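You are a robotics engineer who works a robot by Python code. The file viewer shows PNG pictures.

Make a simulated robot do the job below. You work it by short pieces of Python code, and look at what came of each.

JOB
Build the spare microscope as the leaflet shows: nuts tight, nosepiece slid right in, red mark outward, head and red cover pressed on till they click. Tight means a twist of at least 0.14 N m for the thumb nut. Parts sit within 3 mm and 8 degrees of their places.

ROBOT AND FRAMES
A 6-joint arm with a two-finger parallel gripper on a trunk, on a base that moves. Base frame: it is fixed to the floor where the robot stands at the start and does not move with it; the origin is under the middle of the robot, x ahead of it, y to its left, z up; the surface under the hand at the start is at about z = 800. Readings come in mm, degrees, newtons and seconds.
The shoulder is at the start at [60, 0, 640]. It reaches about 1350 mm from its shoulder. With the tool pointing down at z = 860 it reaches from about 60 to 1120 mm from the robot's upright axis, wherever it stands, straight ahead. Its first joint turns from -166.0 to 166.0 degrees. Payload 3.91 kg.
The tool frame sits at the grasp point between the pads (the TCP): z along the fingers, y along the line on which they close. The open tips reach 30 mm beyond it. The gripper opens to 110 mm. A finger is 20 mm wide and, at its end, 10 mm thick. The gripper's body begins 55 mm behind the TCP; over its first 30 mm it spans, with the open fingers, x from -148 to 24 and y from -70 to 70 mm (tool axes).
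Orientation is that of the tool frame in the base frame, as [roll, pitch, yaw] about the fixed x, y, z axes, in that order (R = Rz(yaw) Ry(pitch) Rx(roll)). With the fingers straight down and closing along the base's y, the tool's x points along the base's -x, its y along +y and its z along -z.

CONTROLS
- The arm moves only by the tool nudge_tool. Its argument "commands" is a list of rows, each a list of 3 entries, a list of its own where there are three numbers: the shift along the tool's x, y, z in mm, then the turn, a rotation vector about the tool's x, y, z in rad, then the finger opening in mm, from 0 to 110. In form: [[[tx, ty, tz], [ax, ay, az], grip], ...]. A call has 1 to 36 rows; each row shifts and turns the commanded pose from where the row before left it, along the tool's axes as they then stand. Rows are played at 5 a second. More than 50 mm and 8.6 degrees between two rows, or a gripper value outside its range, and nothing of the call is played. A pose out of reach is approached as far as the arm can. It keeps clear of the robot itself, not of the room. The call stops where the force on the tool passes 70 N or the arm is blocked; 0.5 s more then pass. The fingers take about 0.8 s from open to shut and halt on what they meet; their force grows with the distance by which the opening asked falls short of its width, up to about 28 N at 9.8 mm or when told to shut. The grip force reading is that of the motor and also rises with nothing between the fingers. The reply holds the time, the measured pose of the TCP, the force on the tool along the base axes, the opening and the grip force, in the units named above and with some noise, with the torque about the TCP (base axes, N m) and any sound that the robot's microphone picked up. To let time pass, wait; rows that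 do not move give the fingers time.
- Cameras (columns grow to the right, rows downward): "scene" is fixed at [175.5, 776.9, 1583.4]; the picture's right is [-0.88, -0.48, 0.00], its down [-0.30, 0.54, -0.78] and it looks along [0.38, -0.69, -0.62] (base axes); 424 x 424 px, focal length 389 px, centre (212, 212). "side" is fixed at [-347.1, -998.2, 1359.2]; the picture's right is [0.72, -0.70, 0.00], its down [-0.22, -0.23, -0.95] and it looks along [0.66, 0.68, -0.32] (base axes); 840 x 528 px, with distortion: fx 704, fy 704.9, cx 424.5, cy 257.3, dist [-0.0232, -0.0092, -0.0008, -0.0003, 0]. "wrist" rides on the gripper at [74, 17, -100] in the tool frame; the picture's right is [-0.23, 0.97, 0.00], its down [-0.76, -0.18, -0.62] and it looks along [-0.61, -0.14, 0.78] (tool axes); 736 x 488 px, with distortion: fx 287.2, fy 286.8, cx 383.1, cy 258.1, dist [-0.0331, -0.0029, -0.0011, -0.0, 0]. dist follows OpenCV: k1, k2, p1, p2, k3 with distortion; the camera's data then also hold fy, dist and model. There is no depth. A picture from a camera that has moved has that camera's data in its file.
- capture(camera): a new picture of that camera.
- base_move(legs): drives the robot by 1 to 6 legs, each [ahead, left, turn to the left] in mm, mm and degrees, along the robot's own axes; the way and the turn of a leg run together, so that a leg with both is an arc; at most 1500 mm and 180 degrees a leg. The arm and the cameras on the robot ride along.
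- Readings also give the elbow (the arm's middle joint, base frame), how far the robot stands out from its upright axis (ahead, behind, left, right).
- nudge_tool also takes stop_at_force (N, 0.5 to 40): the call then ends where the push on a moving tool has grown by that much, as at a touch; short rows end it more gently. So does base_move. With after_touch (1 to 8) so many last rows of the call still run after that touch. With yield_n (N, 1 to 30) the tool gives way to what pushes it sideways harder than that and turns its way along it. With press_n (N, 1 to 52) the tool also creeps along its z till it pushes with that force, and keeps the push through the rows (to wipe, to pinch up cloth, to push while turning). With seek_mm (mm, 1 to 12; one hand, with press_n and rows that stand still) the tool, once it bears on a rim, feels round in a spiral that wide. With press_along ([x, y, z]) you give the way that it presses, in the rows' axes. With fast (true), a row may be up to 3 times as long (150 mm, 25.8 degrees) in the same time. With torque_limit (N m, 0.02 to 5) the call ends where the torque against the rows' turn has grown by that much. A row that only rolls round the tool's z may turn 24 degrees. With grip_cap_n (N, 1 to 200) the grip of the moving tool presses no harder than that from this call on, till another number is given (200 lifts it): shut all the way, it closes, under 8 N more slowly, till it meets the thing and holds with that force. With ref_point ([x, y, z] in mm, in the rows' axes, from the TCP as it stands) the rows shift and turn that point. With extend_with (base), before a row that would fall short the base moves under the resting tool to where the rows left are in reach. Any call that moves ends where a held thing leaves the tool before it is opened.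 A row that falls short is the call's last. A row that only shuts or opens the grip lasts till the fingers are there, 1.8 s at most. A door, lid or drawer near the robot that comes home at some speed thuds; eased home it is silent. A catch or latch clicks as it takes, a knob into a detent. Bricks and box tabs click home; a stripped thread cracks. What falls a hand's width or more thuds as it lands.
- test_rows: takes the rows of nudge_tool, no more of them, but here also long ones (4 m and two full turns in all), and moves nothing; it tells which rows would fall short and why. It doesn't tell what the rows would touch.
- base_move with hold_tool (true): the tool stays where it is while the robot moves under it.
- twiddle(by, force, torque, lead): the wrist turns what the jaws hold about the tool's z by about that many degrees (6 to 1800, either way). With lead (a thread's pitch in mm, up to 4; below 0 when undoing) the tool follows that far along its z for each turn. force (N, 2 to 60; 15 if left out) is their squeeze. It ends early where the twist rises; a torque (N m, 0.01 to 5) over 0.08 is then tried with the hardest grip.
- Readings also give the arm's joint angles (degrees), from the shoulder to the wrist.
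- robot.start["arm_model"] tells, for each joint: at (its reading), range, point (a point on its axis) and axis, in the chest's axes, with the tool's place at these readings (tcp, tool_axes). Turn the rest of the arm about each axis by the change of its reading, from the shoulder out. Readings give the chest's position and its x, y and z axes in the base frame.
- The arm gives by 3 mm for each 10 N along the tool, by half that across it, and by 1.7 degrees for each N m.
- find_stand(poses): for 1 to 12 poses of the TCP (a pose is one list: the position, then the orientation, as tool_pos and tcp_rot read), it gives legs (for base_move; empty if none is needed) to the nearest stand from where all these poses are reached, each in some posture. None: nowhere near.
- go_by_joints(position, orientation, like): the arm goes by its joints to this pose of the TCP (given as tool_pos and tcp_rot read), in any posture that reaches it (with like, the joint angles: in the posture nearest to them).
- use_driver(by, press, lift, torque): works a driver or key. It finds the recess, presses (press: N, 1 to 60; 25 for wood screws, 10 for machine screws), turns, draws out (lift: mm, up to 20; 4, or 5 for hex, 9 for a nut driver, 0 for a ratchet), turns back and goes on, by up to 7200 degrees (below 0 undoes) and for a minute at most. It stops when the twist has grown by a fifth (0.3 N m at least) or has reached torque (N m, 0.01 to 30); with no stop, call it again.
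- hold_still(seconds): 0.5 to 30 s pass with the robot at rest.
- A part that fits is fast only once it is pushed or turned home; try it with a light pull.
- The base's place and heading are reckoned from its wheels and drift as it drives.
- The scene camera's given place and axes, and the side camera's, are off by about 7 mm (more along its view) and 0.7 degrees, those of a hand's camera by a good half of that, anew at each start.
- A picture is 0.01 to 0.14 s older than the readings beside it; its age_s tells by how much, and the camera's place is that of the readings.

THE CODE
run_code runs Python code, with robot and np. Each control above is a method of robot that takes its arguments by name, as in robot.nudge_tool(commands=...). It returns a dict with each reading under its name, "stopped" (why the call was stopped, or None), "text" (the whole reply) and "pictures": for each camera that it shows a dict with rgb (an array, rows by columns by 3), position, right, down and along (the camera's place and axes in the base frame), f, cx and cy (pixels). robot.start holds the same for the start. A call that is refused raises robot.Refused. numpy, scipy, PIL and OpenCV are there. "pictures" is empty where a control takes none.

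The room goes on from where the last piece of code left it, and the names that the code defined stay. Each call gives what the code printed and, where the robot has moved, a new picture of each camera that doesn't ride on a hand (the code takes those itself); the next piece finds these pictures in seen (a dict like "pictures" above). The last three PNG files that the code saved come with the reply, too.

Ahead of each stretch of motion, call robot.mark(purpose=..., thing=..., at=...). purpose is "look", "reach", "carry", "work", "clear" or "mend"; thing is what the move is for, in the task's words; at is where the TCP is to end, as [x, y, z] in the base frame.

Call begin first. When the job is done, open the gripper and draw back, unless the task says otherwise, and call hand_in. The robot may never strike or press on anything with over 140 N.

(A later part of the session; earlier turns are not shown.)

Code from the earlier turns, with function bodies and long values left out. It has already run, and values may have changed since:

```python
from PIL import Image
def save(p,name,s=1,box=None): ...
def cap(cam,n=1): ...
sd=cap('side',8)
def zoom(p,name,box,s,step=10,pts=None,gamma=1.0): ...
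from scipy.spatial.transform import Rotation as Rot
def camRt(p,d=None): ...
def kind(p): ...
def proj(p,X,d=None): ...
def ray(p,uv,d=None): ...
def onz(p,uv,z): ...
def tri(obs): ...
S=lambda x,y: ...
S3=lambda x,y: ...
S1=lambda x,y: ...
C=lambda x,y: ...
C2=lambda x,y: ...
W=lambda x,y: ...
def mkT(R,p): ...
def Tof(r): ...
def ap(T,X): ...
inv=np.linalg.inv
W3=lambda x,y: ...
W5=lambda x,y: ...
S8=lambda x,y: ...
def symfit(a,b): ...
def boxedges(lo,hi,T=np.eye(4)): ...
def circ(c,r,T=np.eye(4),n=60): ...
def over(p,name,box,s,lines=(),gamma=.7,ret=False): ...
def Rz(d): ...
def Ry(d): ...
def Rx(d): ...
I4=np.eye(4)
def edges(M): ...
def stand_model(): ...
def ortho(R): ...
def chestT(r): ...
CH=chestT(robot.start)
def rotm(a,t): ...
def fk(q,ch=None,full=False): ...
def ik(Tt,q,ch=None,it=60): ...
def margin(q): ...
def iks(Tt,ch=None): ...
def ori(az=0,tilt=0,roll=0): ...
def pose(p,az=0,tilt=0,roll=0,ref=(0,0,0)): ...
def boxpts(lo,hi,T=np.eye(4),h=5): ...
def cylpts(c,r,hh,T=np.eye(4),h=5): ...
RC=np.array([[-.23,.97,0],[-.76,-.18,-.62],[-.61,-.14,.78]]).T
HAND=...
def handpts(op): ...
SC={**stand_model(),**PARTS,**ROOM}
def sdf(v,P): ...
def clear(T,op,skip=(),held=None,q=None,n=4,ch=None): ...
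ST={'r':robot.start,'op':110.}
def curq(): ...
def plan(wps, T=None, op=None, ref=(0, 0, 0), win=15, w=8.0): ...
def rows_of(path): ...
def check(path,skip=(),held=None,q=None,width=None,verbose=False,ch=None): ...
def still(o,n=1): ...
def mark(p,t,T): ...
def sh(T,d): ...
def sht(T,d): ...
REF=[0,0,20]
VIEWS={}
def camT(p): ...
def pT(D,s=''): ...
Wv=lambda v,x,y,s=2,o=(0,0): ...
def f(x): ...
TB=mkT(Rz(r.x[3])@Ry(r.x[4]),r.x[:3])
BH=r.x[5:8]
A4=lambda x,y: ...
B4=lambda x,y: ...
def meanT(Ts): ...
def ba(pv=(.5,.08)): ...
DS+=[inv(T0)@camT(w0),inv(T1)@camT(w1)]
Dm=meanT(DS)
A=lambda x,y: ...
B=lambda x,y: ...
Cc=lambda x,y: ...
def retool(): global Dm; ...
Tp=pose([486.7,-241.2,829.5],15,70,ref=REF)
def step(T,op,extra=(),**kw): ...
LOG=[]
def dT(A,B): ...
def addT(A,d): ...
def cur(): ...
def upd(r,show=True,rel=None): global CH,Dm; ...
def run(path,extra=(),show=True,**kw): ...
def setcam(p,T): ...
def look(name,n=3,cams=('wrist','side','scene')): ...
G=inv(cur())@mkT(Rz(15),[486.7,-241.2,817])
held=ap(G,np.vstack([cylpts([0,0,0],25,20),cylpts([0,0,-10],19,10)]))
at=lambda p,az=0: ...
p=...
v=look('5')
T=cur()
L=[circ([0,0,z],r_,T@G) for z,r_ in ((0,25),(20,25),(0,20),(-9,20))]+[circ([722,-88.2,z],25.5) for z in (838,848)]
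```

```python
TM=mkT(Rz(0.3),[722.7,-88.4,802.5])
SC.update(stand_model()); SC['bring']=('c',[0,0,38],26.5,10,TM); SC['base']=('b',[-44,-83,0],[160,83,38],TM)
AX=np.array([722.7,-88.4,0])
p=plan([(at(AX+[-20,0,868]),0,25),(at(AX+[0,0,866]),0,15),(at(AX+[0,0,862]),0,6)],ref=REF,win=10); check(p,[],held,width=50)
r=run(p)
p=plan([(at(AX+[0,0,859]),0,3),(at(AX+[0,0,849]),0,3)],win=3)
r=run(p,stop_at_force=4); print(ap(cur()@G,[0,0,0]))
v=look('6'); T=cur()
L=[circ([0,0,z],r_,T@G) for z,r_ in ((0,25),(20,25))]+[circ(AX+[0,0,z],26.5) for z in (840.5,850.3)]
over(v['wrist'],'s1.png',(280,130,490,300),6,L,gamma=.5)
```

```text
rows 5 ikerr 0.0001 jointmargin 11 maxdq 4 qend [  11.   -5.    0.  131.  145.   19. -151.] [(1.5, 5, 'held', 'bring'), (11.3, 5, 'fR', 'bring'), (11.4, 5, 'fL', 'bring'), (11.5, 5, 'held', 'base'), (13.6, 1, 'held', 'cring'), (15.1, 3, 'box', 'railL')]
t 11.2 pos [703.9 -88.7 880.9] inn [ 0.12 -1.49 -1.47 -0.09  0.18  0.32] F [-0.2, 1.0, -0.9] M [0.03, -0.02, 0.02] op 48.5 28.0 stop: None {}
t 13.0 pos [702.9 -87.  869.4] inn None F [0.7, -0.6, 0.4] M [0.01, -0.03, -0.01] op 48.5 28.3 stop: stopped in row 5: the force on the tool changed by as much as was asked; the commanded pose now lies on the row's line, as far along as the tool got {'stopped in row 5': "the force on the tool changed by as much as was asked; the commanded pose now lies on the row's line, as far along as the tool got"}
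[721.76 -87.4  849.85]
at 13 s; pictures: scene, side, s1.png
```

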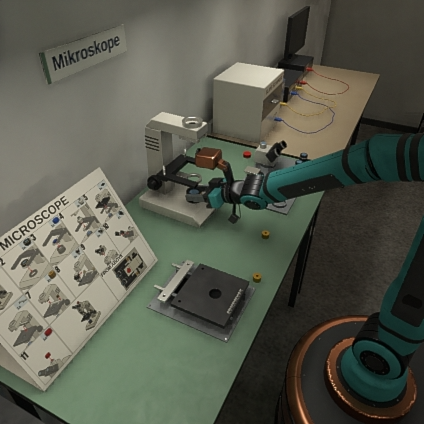

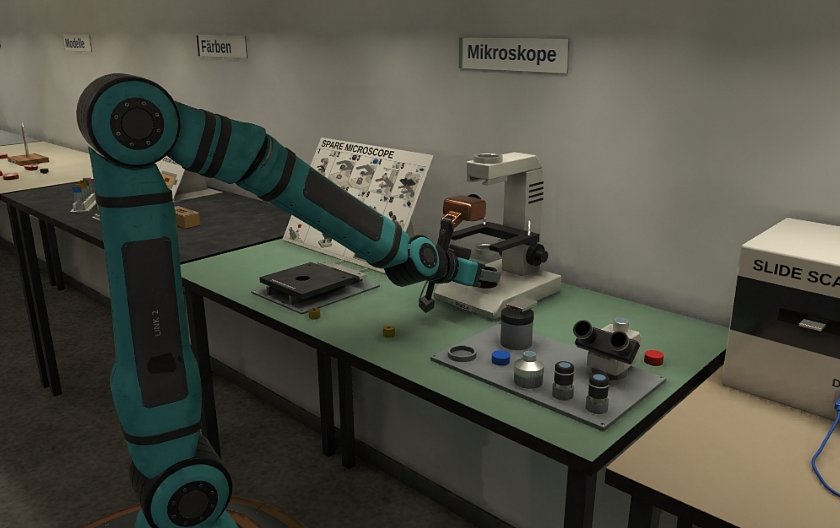

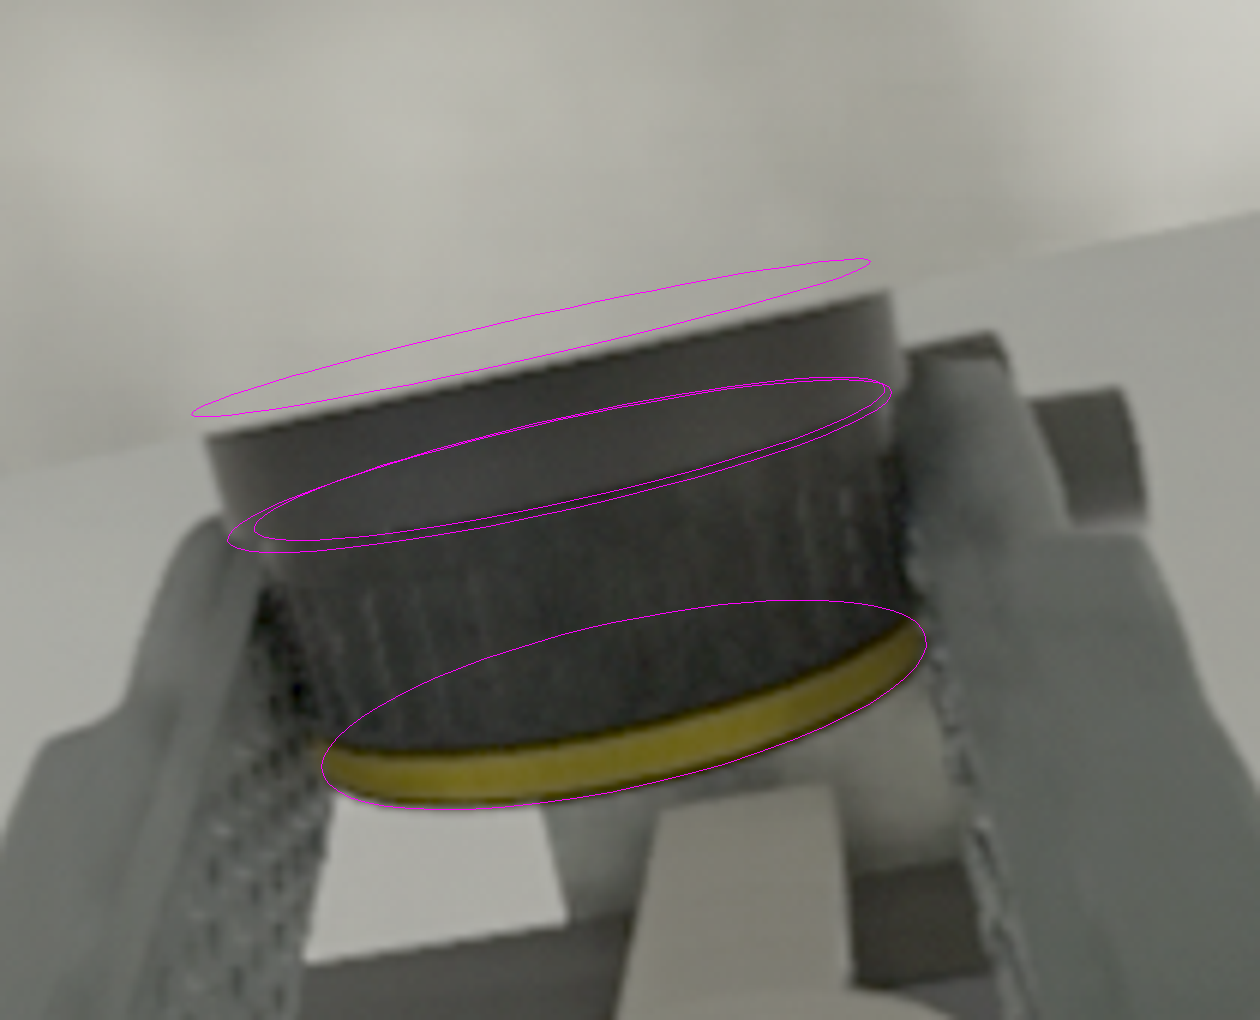

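```python
T=cur()
L=edges({k:SC[k] for k in('railL','railR','arm','cring','forkL','forkR')})+boxedges(-BH,BH,T@TB)+boxedges([-14,-14,-27],[14,14,2],T@mkT(ortho(RC),[74,17,-100]))
over(v['side'],'s1.png',(410,145,540,320),8,L,gamma=.5)
over(v['wrist'],'s2.png',(0,0,736,488),2,edges({k:SC[k] for k in('cring','forkL','forkR','forkB')}),gamma=.5)
E=[ap(SC['table'][-1],np.c_[np.zeros(50),np.linspace(-560,540,50),np.zeros(50)])]
over(sd,'s3.png',(340,330,620,480),5,E,gamma=.5)
```

```text
at 13 s; pictures: s1.png, s2.png, s3.png
```

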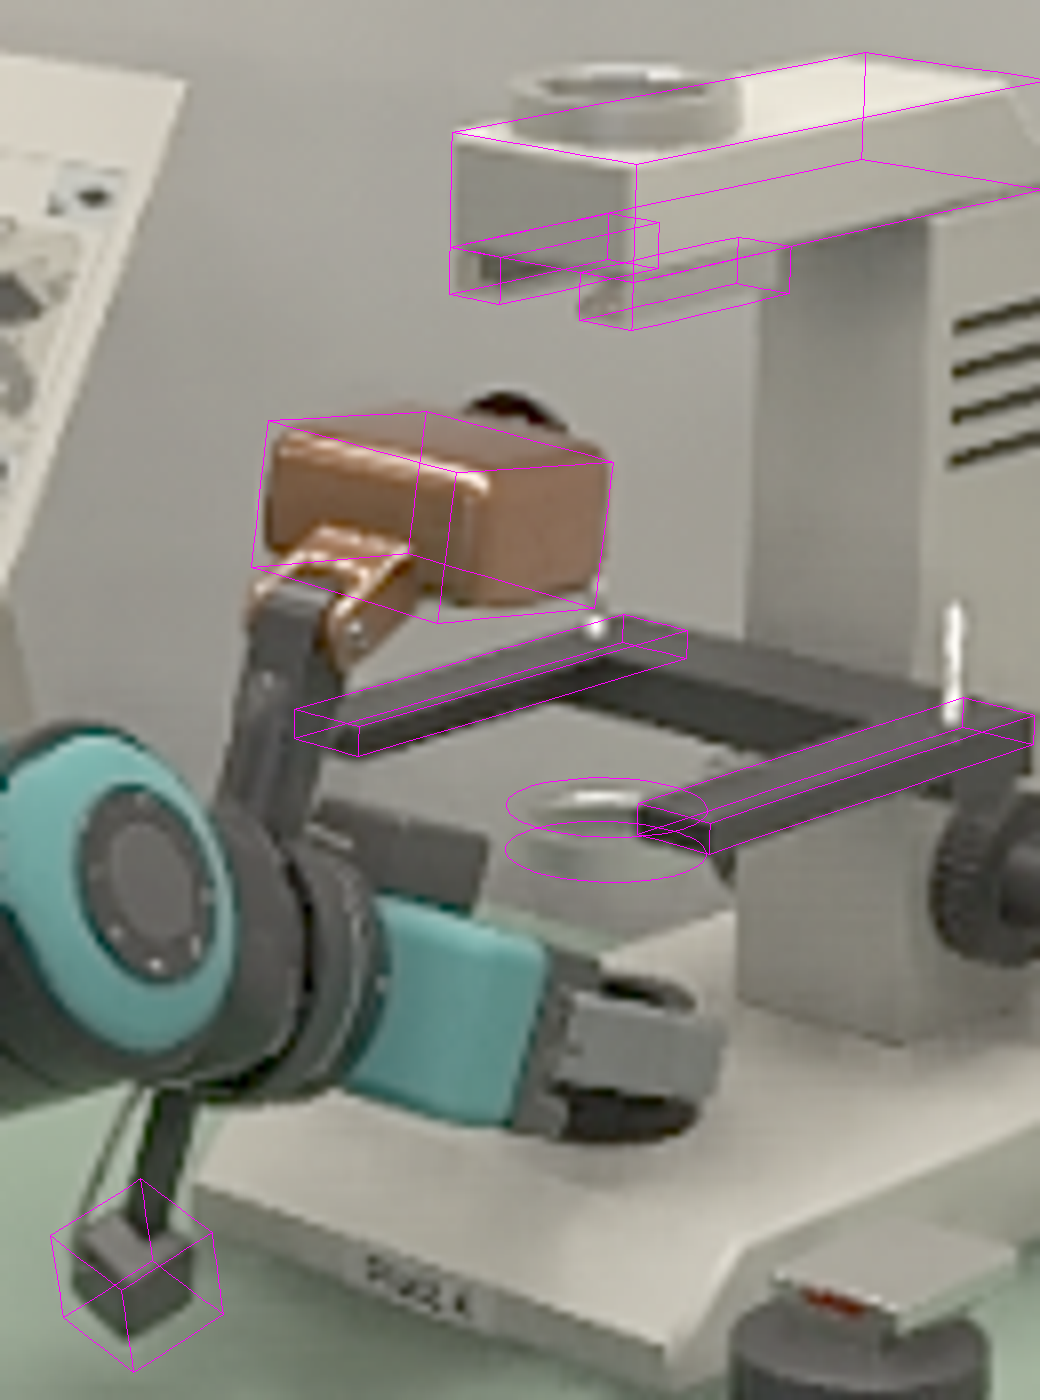

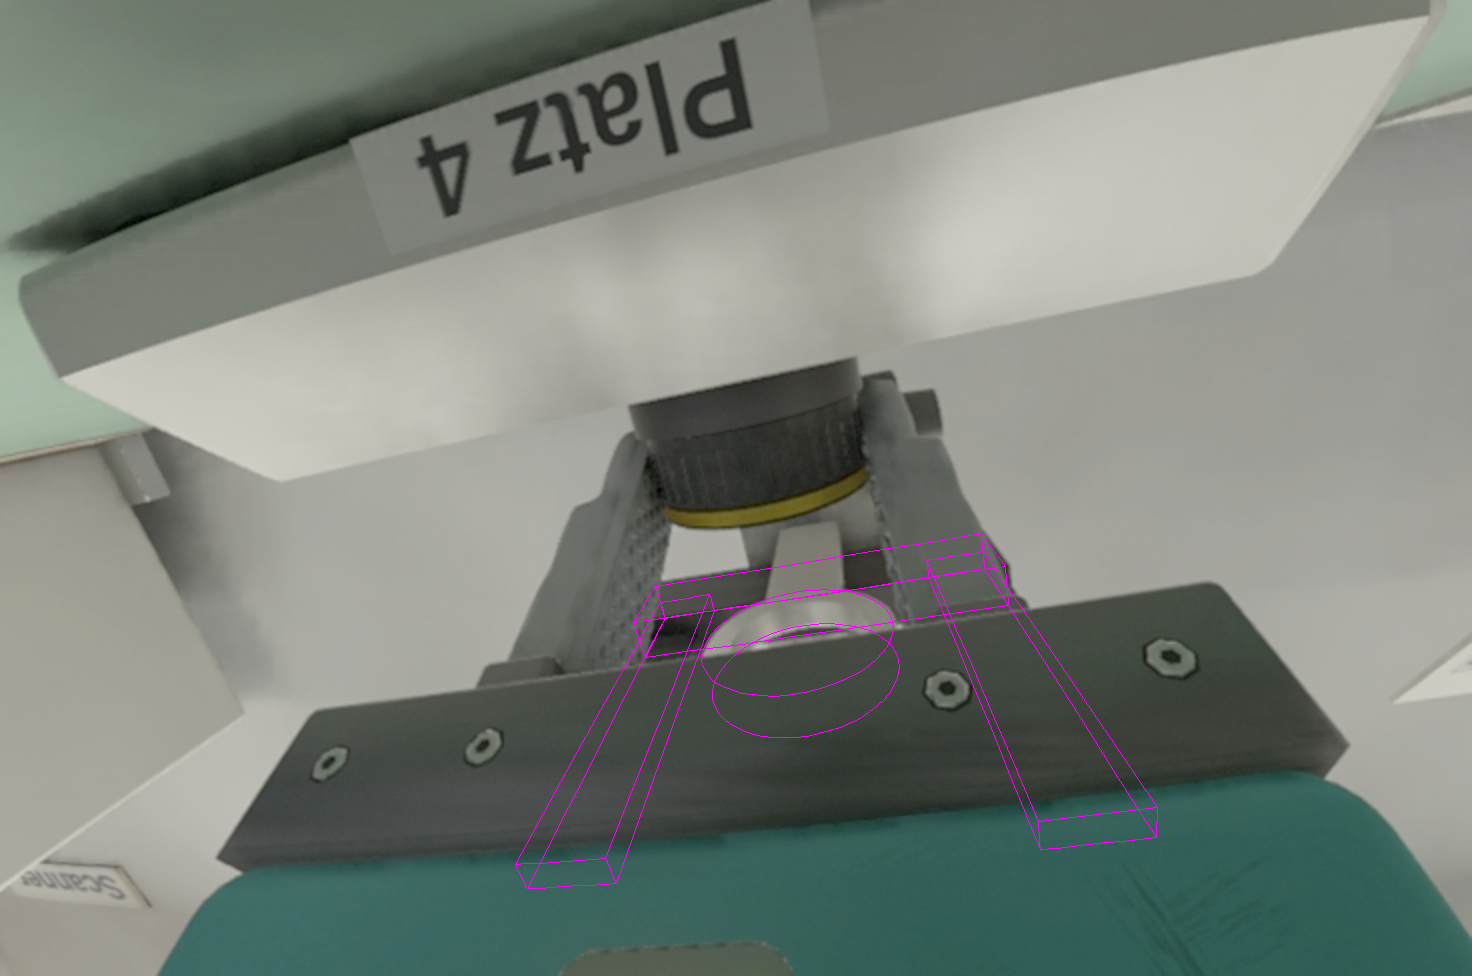

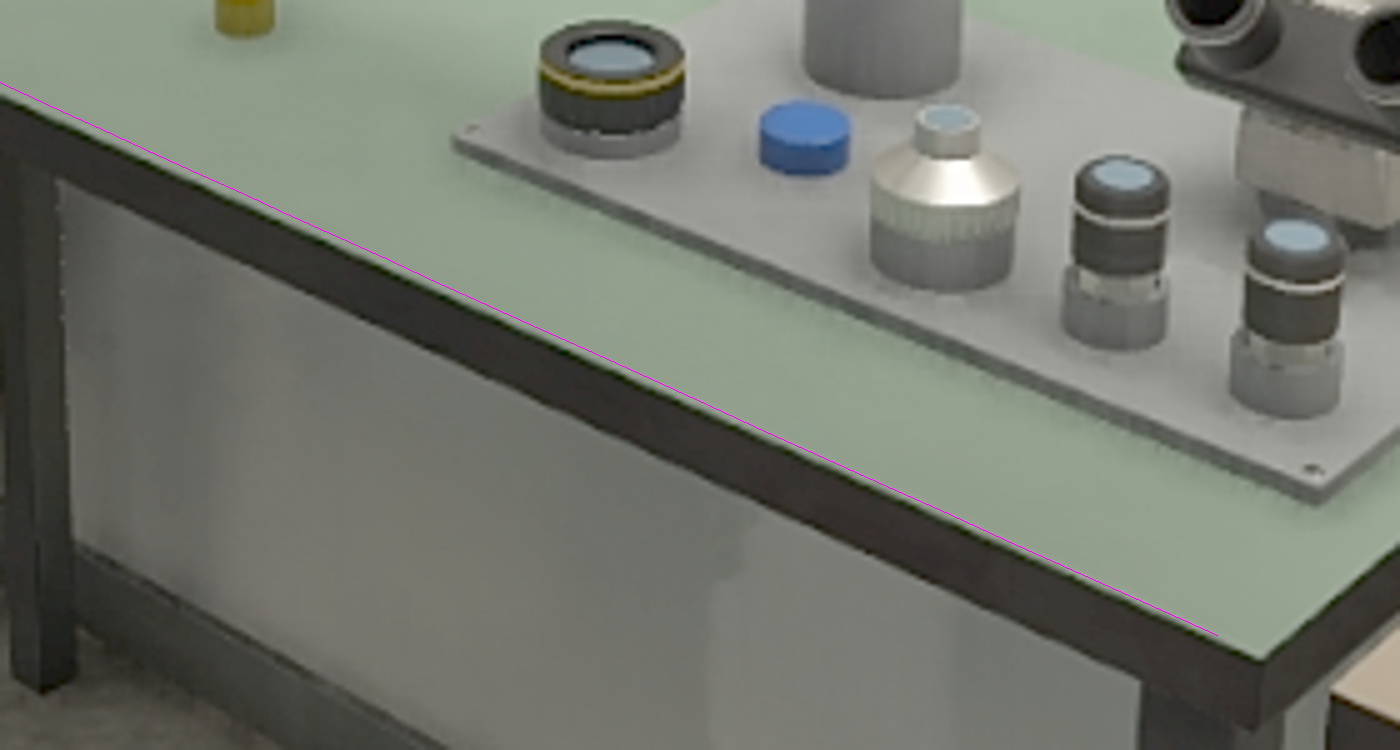

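```python
def tile(ims,name,cols=3):
    w=max(i.width for i in ims);h=max(i.height for i in ims); o=Image.new('RGB',(w*cols,h*((len(ims)+cols-1)//cols)))
    for k,i in enumerate(ims): o.paste(i,(w*(k%cols),h*(k//cols)))
    o.save(name)
def around(p,X,hw,s,L=(),gamma=.6):
    c=proj(p,X).round().astype(int); return over(p,None,np.array([c[0]-hw,c[1]-hw,c[0]+hw,c[1]+hw]),s,L,gamma,True)
ims=[around(VIEWS[n]['side'],ap(VIEWS[n]['T']@TB,[0,0,10]),35,7) for n in '012356']; tile(ims,'s1.png')
ims=[around(VIEWS[n]['scene'],ap(VIEWS[n]['T']@TB,[0,0,10]),22,11) for n in '012356']; tile(ims,'s2.png')
```

```text
at 13 s; pictures: s1.png, s2.png
```

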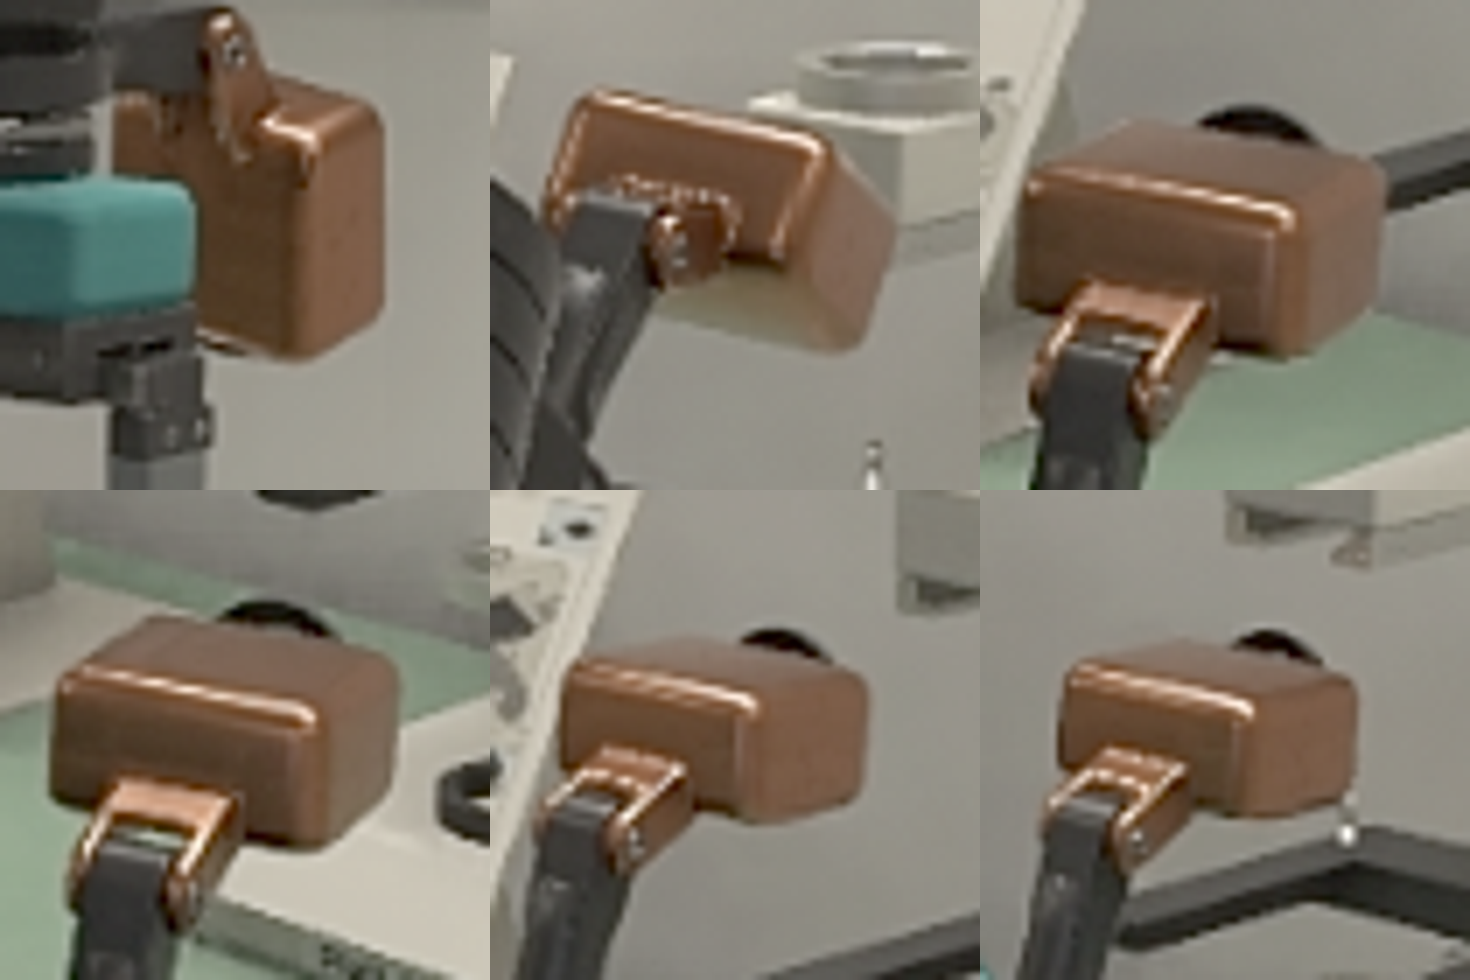

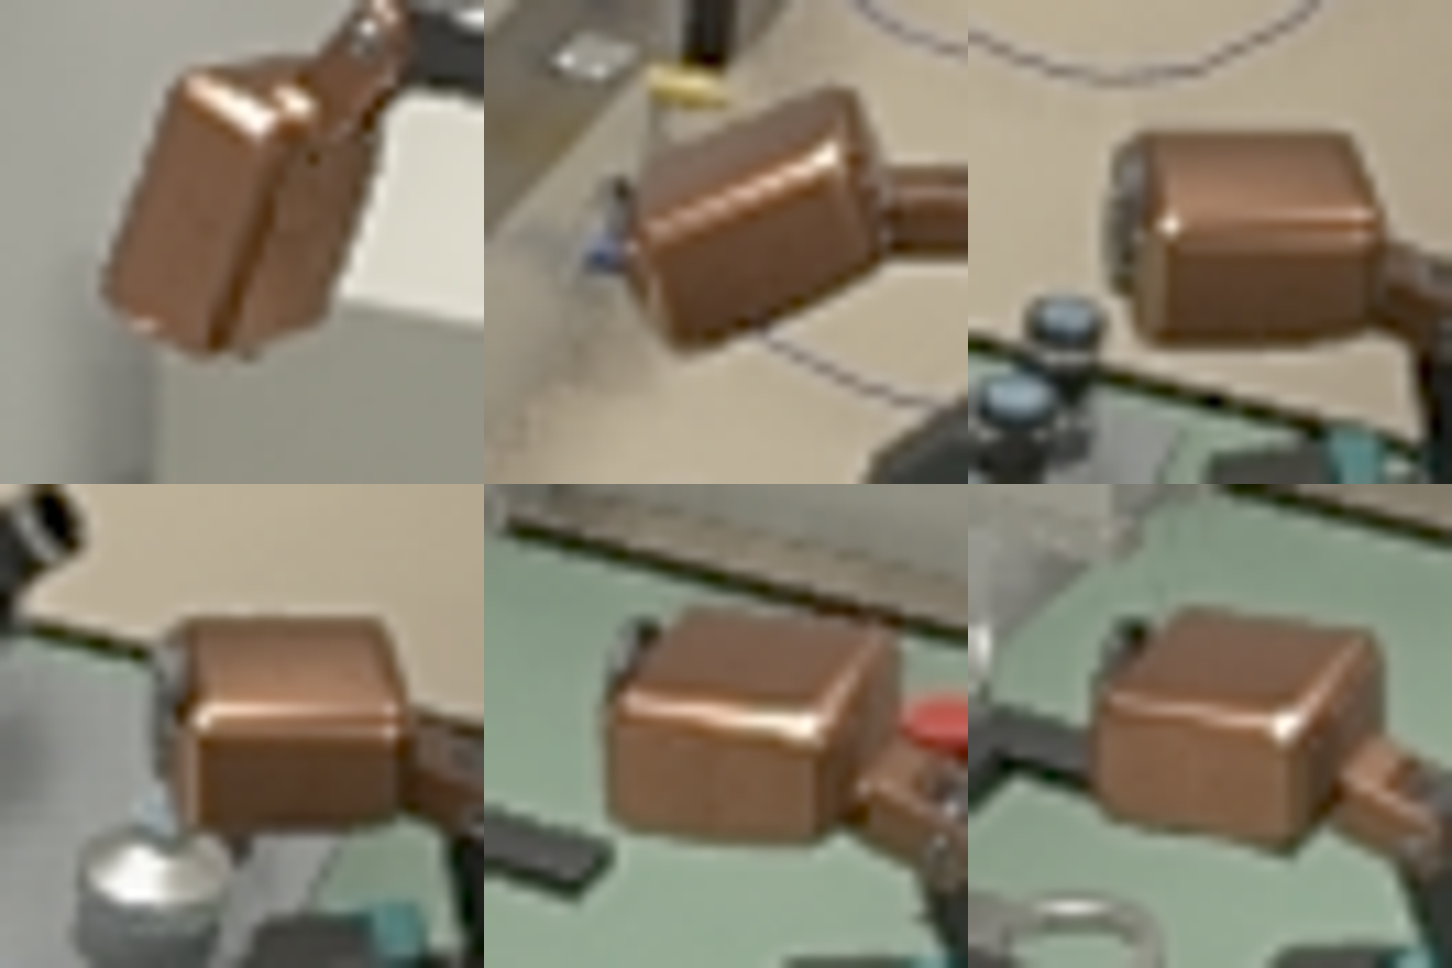

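```python
HAND['box']=np.vstack([boxpts(-BH-[.5,1,1],BH+[.5,1,0],TB,h=3),cylpts([0,0,29],21.5,7,TB,h=3)])
HAND['cam']=np.vstack([boxpts([-11.5,-11.5,-24],[11.5,11.5,1],mkT(ortho(RC),[74,17,-99]),h=3),boxpts([30,5,-135],[85,25,-108])])
TTab=mkT(Rz(2.3),[358.5,0,802]); SC['table']=('b',[0,-1500,-35],[600,1500,0],TTab)
SC['tray']=('b',[-6,-334,0],[201,6,5.5],mkT(Rz(2.6),[451.5,-209.4,802]))
SC['coll']=('c',[0,0,47.7],25,20,TM); SC['blue']=('c',[517.2,-304,807],15.5,14,I4); SC['collH']=('c',[486.7,-241.2,807],25,10,I4)
for th in (56,58,60,62):
  for az in (0,8):
    Tp=pose([517.2,-304,821],az,th,ref=[0,0,24]); G=inv(Tp)@mkT(Rz(az),[517.2,-304,807])
    held=ap(G,cylpts([0,0,0],15.5,14))
    print(th,az,iks(Tp)[0].round(0),clear(Tp,46,['blue'],n=4))
  for d in (0,4,8,12):
    e=15.5*np.sin(np.radians(d))
    print('   ',d,clear(mkT(Ry(-d),AX+[0,0,872+e])@inv(G),31,['coll'],n=2),clear(mkT(Ry(-d),AX+[0,0,866+e])@inv(G),31,n=2))
```

```text
56 0 [  49.  -11.    0.  137.   78.   40. -107.] [(1.9, 'fL', 'tray'), (1.9, 'fR', 'tray'), (7.4, 'fL', 'table'), (7.4, 'fR', 'table')]
56 8 [  51.   -9.    0.  135.   74.   47. -110.] [(1.9, 'fL', 'tray'), (1.9, 'fR', 'tray'), (7.4, 'fL', 'table'), (7.4, 'fR', 'table')]
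    0 [(-5.6, 'box', 'railR'), (-5.5, 'box', 'railL')] [(-2.9, 'box', 'railL'), (-1.9, 'box', 'railR')]
    4 [(-3.3, 'box', 'railL'), (-2.4, 'box', 'railR')] [(-0.8, 'fL', 'coll'), (-0.8, 'fR', 'coll')]
    8 [(-0.2, 'box', 'railL'), (1.0, 'box', 'railR')] [(0.2, 'fL', 'coll'), (0.2, 'fR', 'coll')]
    12 [(2.3, 'box', 'railL'), (4.3, 'box', 'railR')] [(1.2, 'fL', 'coll'), (1.2, 'fR', 'coll')]
58 0 [  49.  -11.    0.  137.   82.   40. -111.] [(1.8, 'fL', 'tray'), (1.8, 'fR', 'tray'), (7.3, 'fL', 'table'), (7.3, 'fR', 'table')]
58 8 [  51.   -9.    0.  135.   77.   48. -113.] [(1.8, 'fL', 'tray'), (1.8, 'fR', 'tray'), (7.3, 'fL', 'table'), (7.3, 'fR', 'table')]
    0 [(-4.9, 'box', 'railL'), (-3.9, 'box', 'railR')] [(-1.9, 'fL', 'coll'), (-1.9, 'fR', 'coll')]
    4 [(-1.7, 'box', 'railL'), (-0.5, 'box', 'railR')] [(-0.8, 'fL', 'coll'), (-0.8, 'fR', 'coll')]
    8 [(2.0, 'box', 'railL'), (3.2, 'box', 'railR')] [(0.2, 'fL', 'coll'), (0.2, 'fR', 'coll')]
    12 [(3.6, 'box', 'railL'), (5.1, 'fL', 'cring')] [(1.3, 'fL', 'coll'), (1.3, 'fR', 'coll')]
60 0 [  50.  -11.    0.  138.   85.   41. -114.] [(1.8, 'fL', 'tray'), (1.8, 'fR', 'tray'), (2.4, 'cam', 'table'), (7.3, 'fL', 'table')]
60 8 [  52.   -8.    0.  136.   80.   49. -116.] [(1.8, 'fL', 'tray'), (1.8, 'fR', 'tray'), (2.6, 'cam', 'table'), (7.3, 'fL', 'table')]
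    0 [(-3.1, 'box', 'railL'), (-1.9, 'box', 'railR')] [(-1.9, 'fL', 'coll'), (-1.9, 'fR', 'coll')]
    4 [(0.3, 'box', 'railL'), (1.7, 'box', 'railR')] [(-0.8, 'fL', 'coll'), (-0.8, 'fR', 'coll')]
    8 [(3.2, 'box', 'railL'), (4.6, 'fL', 'cring')] [(0.3, 'fL', 'coll'), (0.3, 'fR', 'coll')]
    12 [(5.2, 'box', 'railL'), (5.8, 'fL', 'cring')] [(1.4, 'fL', 'coll'), (1.4, 'fR', 'coll')]
62 0 [  50.  -10.    0.  139.   89.   43. -117.] [(-2.3, 'cam', 'table'), (1.9, 'fL', 'tray'), (1.9, 'fR', 'tray'), (6.8, 'fL', 'collH')]
62 8 [  52.   -8.    0.  137.   83.   51. -119.] [(-2.2, 'cam', 'table'), (1.9, 'fL', 'tray'), (1.9, 'fR', 'tray'), (7.4, 'fL', 'table')]
    0 [(-1.1, 'box', 'railL'), (-0.2, 'box', 'railR')] [(-1.8, 'fL', 'coll'), (-1.8, 'fR', 'coll')]
    4 [(2.4, 'box', 'railL'), (3.8, 'box', 'railR')] [(-0.7, 'fL', 'coll'), (-0.7, 'fR', 'coll')]
    8 [(4.4, 'box', 'railL'), (5.6, 'fL', 'cring')] [(0.4, 'fL', 'coll'), (0.4, 'fR', 'coll')]
    12 [(6.6, 'fL', 'cring'), (6.6, 'fR', 'cring')] [(1.5, 'fL', 'coll'), (1.5, 'fR', 'coll')]
at 13 s; pictures: none, as the robot has not moved
```

```python
T=cur(); REF=[0,0,24]
Tp=pose([517.2,-304,821.3],4,58.5,ref=REF)
Tb=sh(T,[-70,0,18])
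mark('clear','lamp lens',Tb)
pa=[(T,0),(T,62)]+plan([(Tb,62,30)],op=62)[1:]; q=check(pa,width=62)
r=run(pa)
mark('reach','blue filter',Tp)
p=plan([(pose([590,-150,905],0,64,ref=REF),50,40),(pose([510,-265,885],4,58.5,ref=REF),48,40),(sh(Tp,[-10,0,25]),46,28)],ref=REF); check(p,['blue'])
r=run(p)
v=look('7'); T=cur()
over(v['wrist'],'s1.png',(240,80,500,300),5,[circ([517.2,-304,z],15.5) for z in (807,821)])
over(v['side'],'s2.png',(455,245,515,300),12,[circ(AX+[0,0,870],25),circ(AX+[0,0,870],16.8)])
over(v['scene'],'s3.png',(175,170,215,210),18,[circ(AX+[0,0,870],25),circ(AX+[0,0,870],16.8)])
```

```text
rows 5 ikerr 0.0000 jointmargin 10 maxdq 4 qend [  13.  -13.    0.  137.  139.   18. -145.] [(3.3, 0, 'fR', 'bring'), (4.7, 0, 'fR', 'coll'), (5.9, 0, 'fL', 'bring'), (7.3, 0, 'fL', 'coll'), (9.2, 0, 'fL', 'base'), (9.2, 0, 'fR', 'base')]
t 14.7 pos [632.9 -87.  887.5] inn [-0.01  0.15  0.2  -0.    0.07 -0.08] F [-0.4, 0.5, -0.4] M [-0.01, -0.03, -0.02] op 62.4 0.1 stop: None {}
rows 10 ikerr 0.0001 jointmargin 10 maxdq 20 qend [  51.  -12.    0.  135.   77.   46. -108.] [(19.7, 10, 'fR', 'cond'), (20.2, 10, 'fL', 'collH'), (23.9, 1, 'cam', 'nut1'), (26.1, 10, 'fR', 'condH'), (27.1, 10, 'fL', 'tray'), (27.1, 10, 'fR', 'tray')]
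t 17.2 pos [ 486.7 -305.8  858.8] inn [-0.16 -0.61 -0.05  0.09  0.01  0.06] F [0.0, -0.3, 0.2] M [0.02, -0.01, 0.0] op 45.6 0.1 stop: None {}
at 17 s; pictures: scene, side, s1.png, s2.png, s3.png
```

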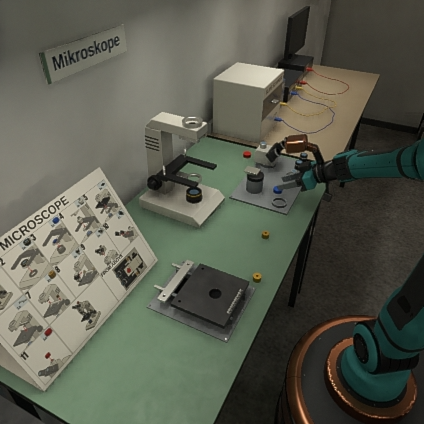

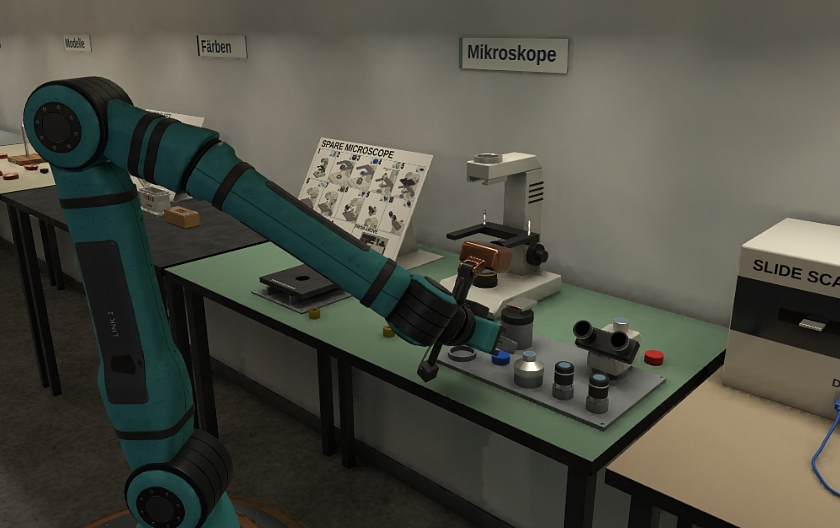

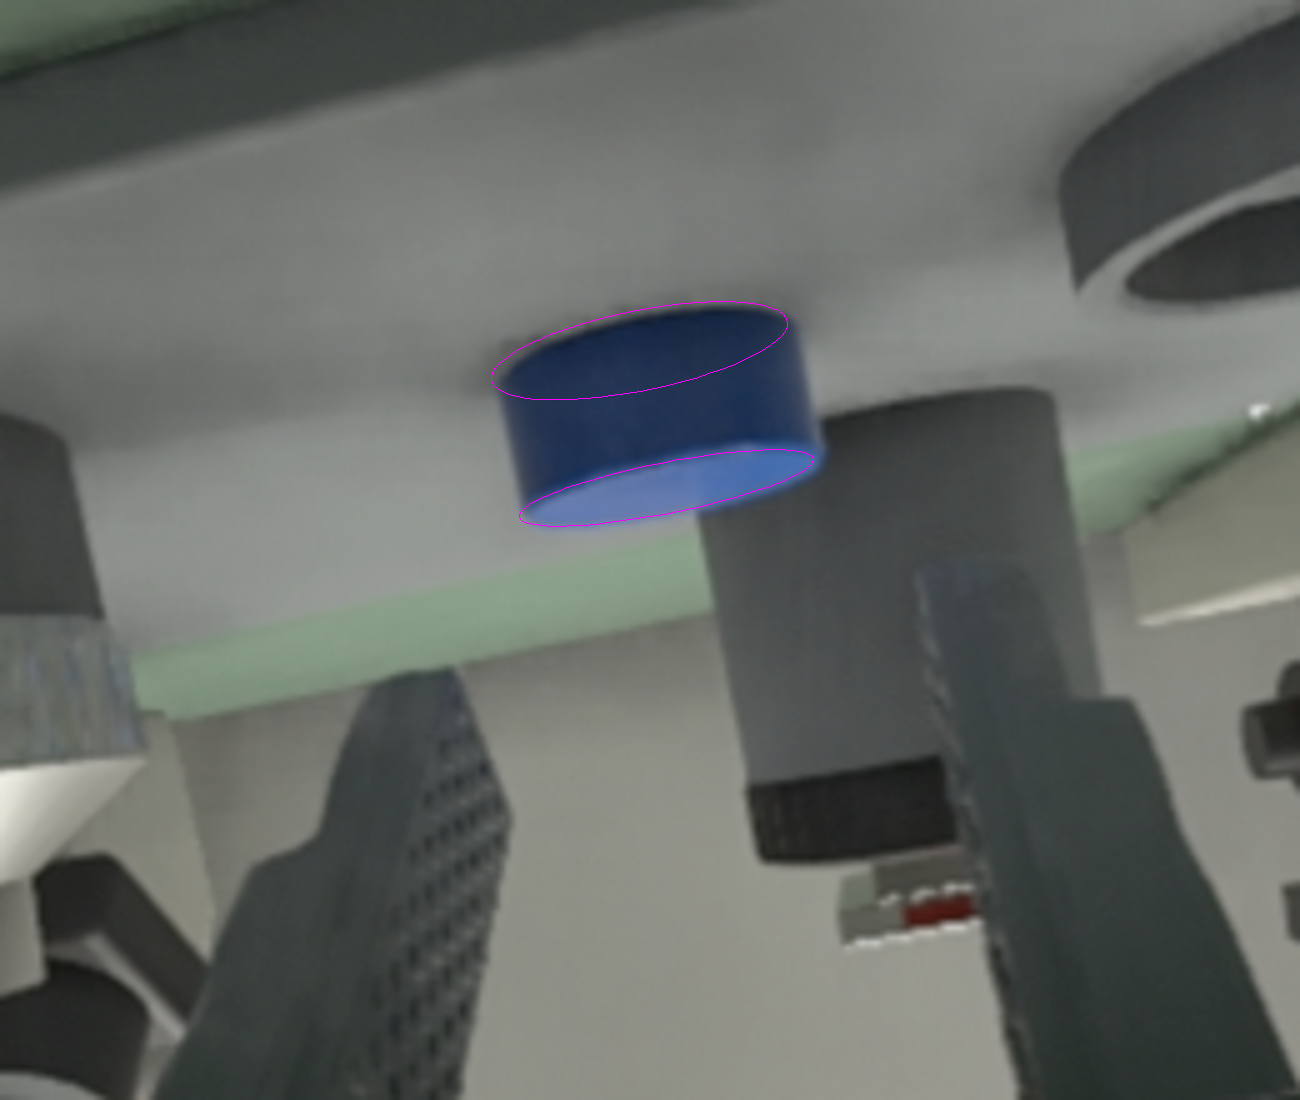

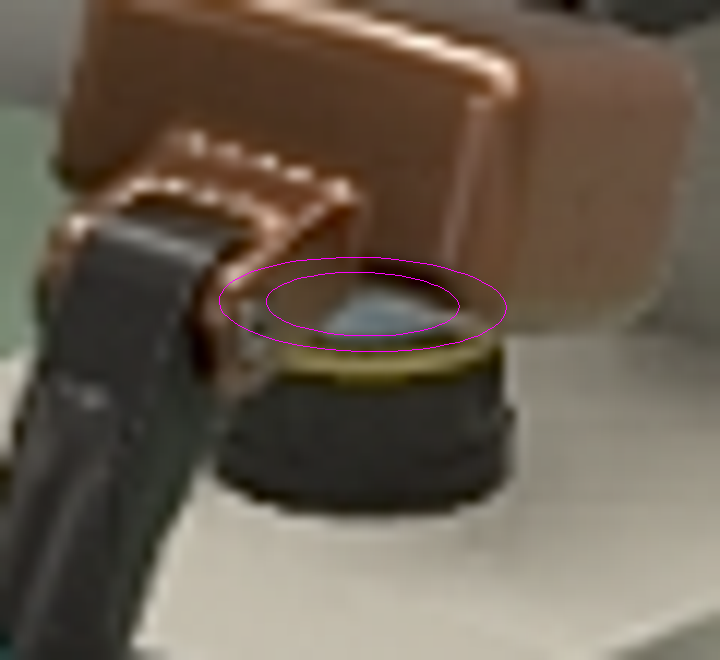

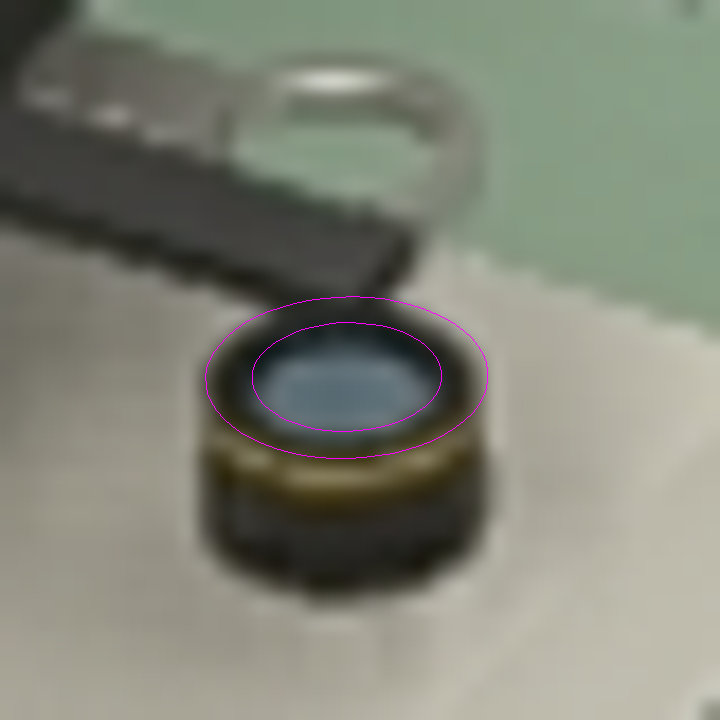

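```python
Tp=pose([517.2,-303.4,821.5],4,58.5,ref=REF)
p=plan([(Tp,44,5)],ref=REF,win=5); check(p,['blue'])
r=run(p,stop_at_force=5)
if not r['stopped']:
    r=run([],still(0,2))
v=look('8',cams=('wrist',)); T=cur()
G=inv(T)@mkT(Rz(4),[517.2,-303.4,807]); print(G[:3,3])
over(v['wrist'],'s1.png',(280,140,480,300),6,[circ([517.2,-303.4,z],16) for z in (807,821)])
```

```text
rows 6 ikerr 0.0001 jointmargin 10 maxdq 1 qend [  50.  -10.    0.  137.   80.   45. -112.] [(2.3, 6, 'fL', 'tray'), (2.3, 6, 'fR', 'tray'), (6.9, 6, 'cam', 'table'), (7.8, 6, 'fL', 'table'), (7.8, 6, 'fR', 'table'), (9.0, 6, 'fL', 'collH')]
t 18.9 pos [ 496.9 -305.3  834.2] inn [ 0.32 -1.33  0.55 -0.01  0.04  0.01] F [-0.2, 0.9, -0.3] M [0.01, -0.01, 0.02] op 45.6 0.0 stop: None {}
t 19.7 pos [ 496.9 -305.5  834.3] inn [-0.17 -0.57  0.07  0.02  0.1   0.  ] F [0.4, -0.3, 1.1] M [-0.01, -0.02, 0.01] op 30.2 27.7 stop: None {'mean force': [-0.01, 0.27, 0.33]}
[12.55  0.68 31.69]
at 20 s; pictures: scene, side, s1.png
```

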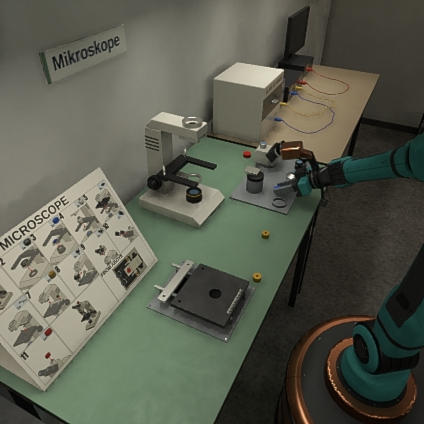

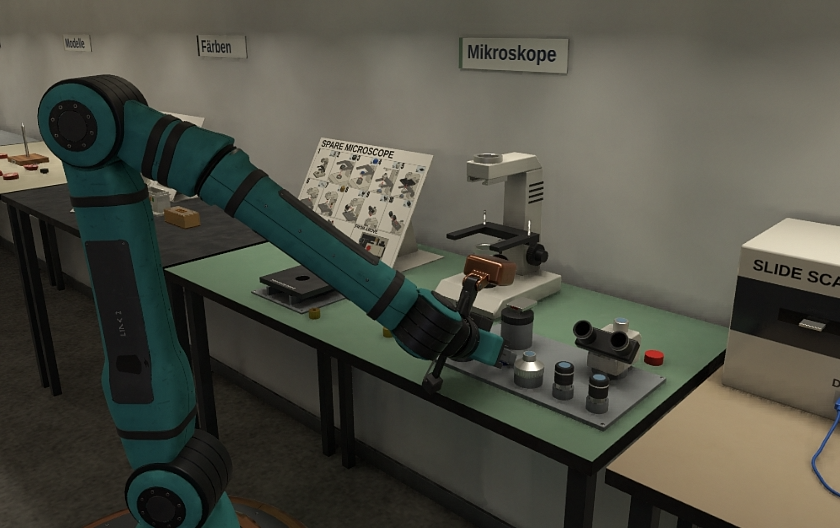

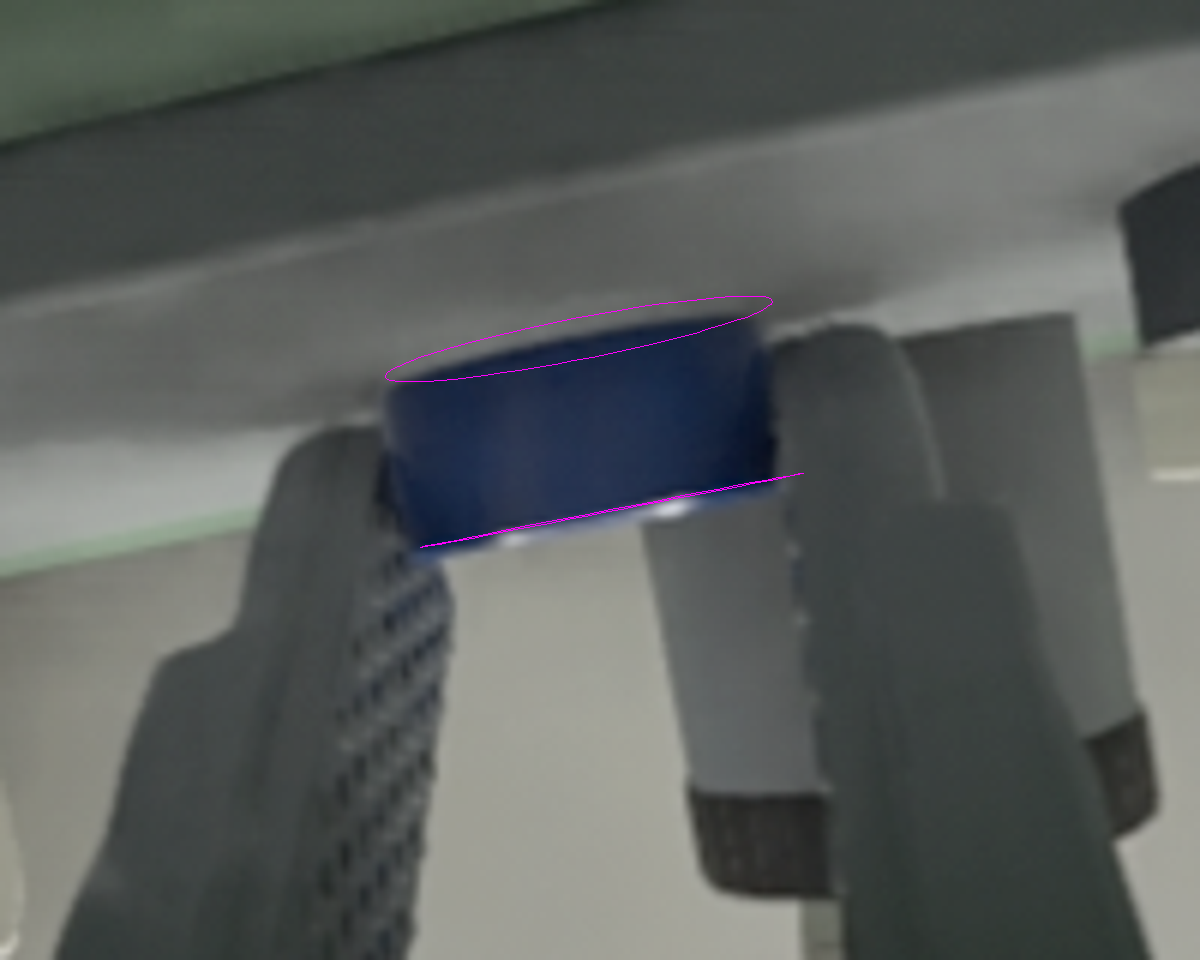

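```python
G=inv(T)@mkT(Rz(4),[517.2,-303.4,807.9]); G[1,3]=0
held=ap(G,cylpts([0,0,0],16,14,h=2)); SC.pop('blue')
at=lambda p,az=0,d=0:mkT(Rz(az)@Ry(-d),p)@inv(G)
mark('carry','blue filter',at(AX+[0,0,868],0,4))
p=plan([(sh(T,[-3,0,45]),0,25),(at([545,-190,890],4,6),0,42),(at([615,-100,888],0,13),0,42),(at(AX+[-22,0,877],0,13),0,25)],ref=G[:3,3]); check(p,['tray'],held,width=32)
r=run(p)
v=look('9'); T=cur()
L=[circ([0,0,z],16,T@G) for z in (0,14)]+[circ(AX+[0,0,870],25),circ(AX+[0,0,850],26.5)]
over(v['wrist'],'s1.png',(280,110,480,290),6,L,gamma=.5)
over(v['side'],'s2.png',(410,145,540,320),8,L+edges({k:SC[k] for k in('railL','railR')})+boxedges(-BH,BH,T@TB),gamma=.5)
over(v['scene'],'s3.png',(175,165,225,210),18,L,gamma=.5)
```

```text
rows 13 ikerr 0.0000 jointmargin 8 maxdq 16 qend [  12.   -9.    0.  133.  143.   19. -149.] [(5.9, 0, 'held', 'table'), (7.2, 0, 'cam', 'table'), (7.2, 13, 'held', 'coll'), (8.1, 0, 'fL', 'table'), (8.1, 0, 'fR', 'table'), (9.3, 13, 'fL', 'coll')]
t 22.8 pos [677.2 -89.2 897.5] inn [ 2.51 -0.83 -0.65 -0.02  0.19  0.07] F [0.3, 0.1, -0.5] M [-0.01, 0.05, 0.03] op 30.2 28.1 stop: None {}
at 23 s; pictures: scene, side, s1.png, s2.png, s3.png
```

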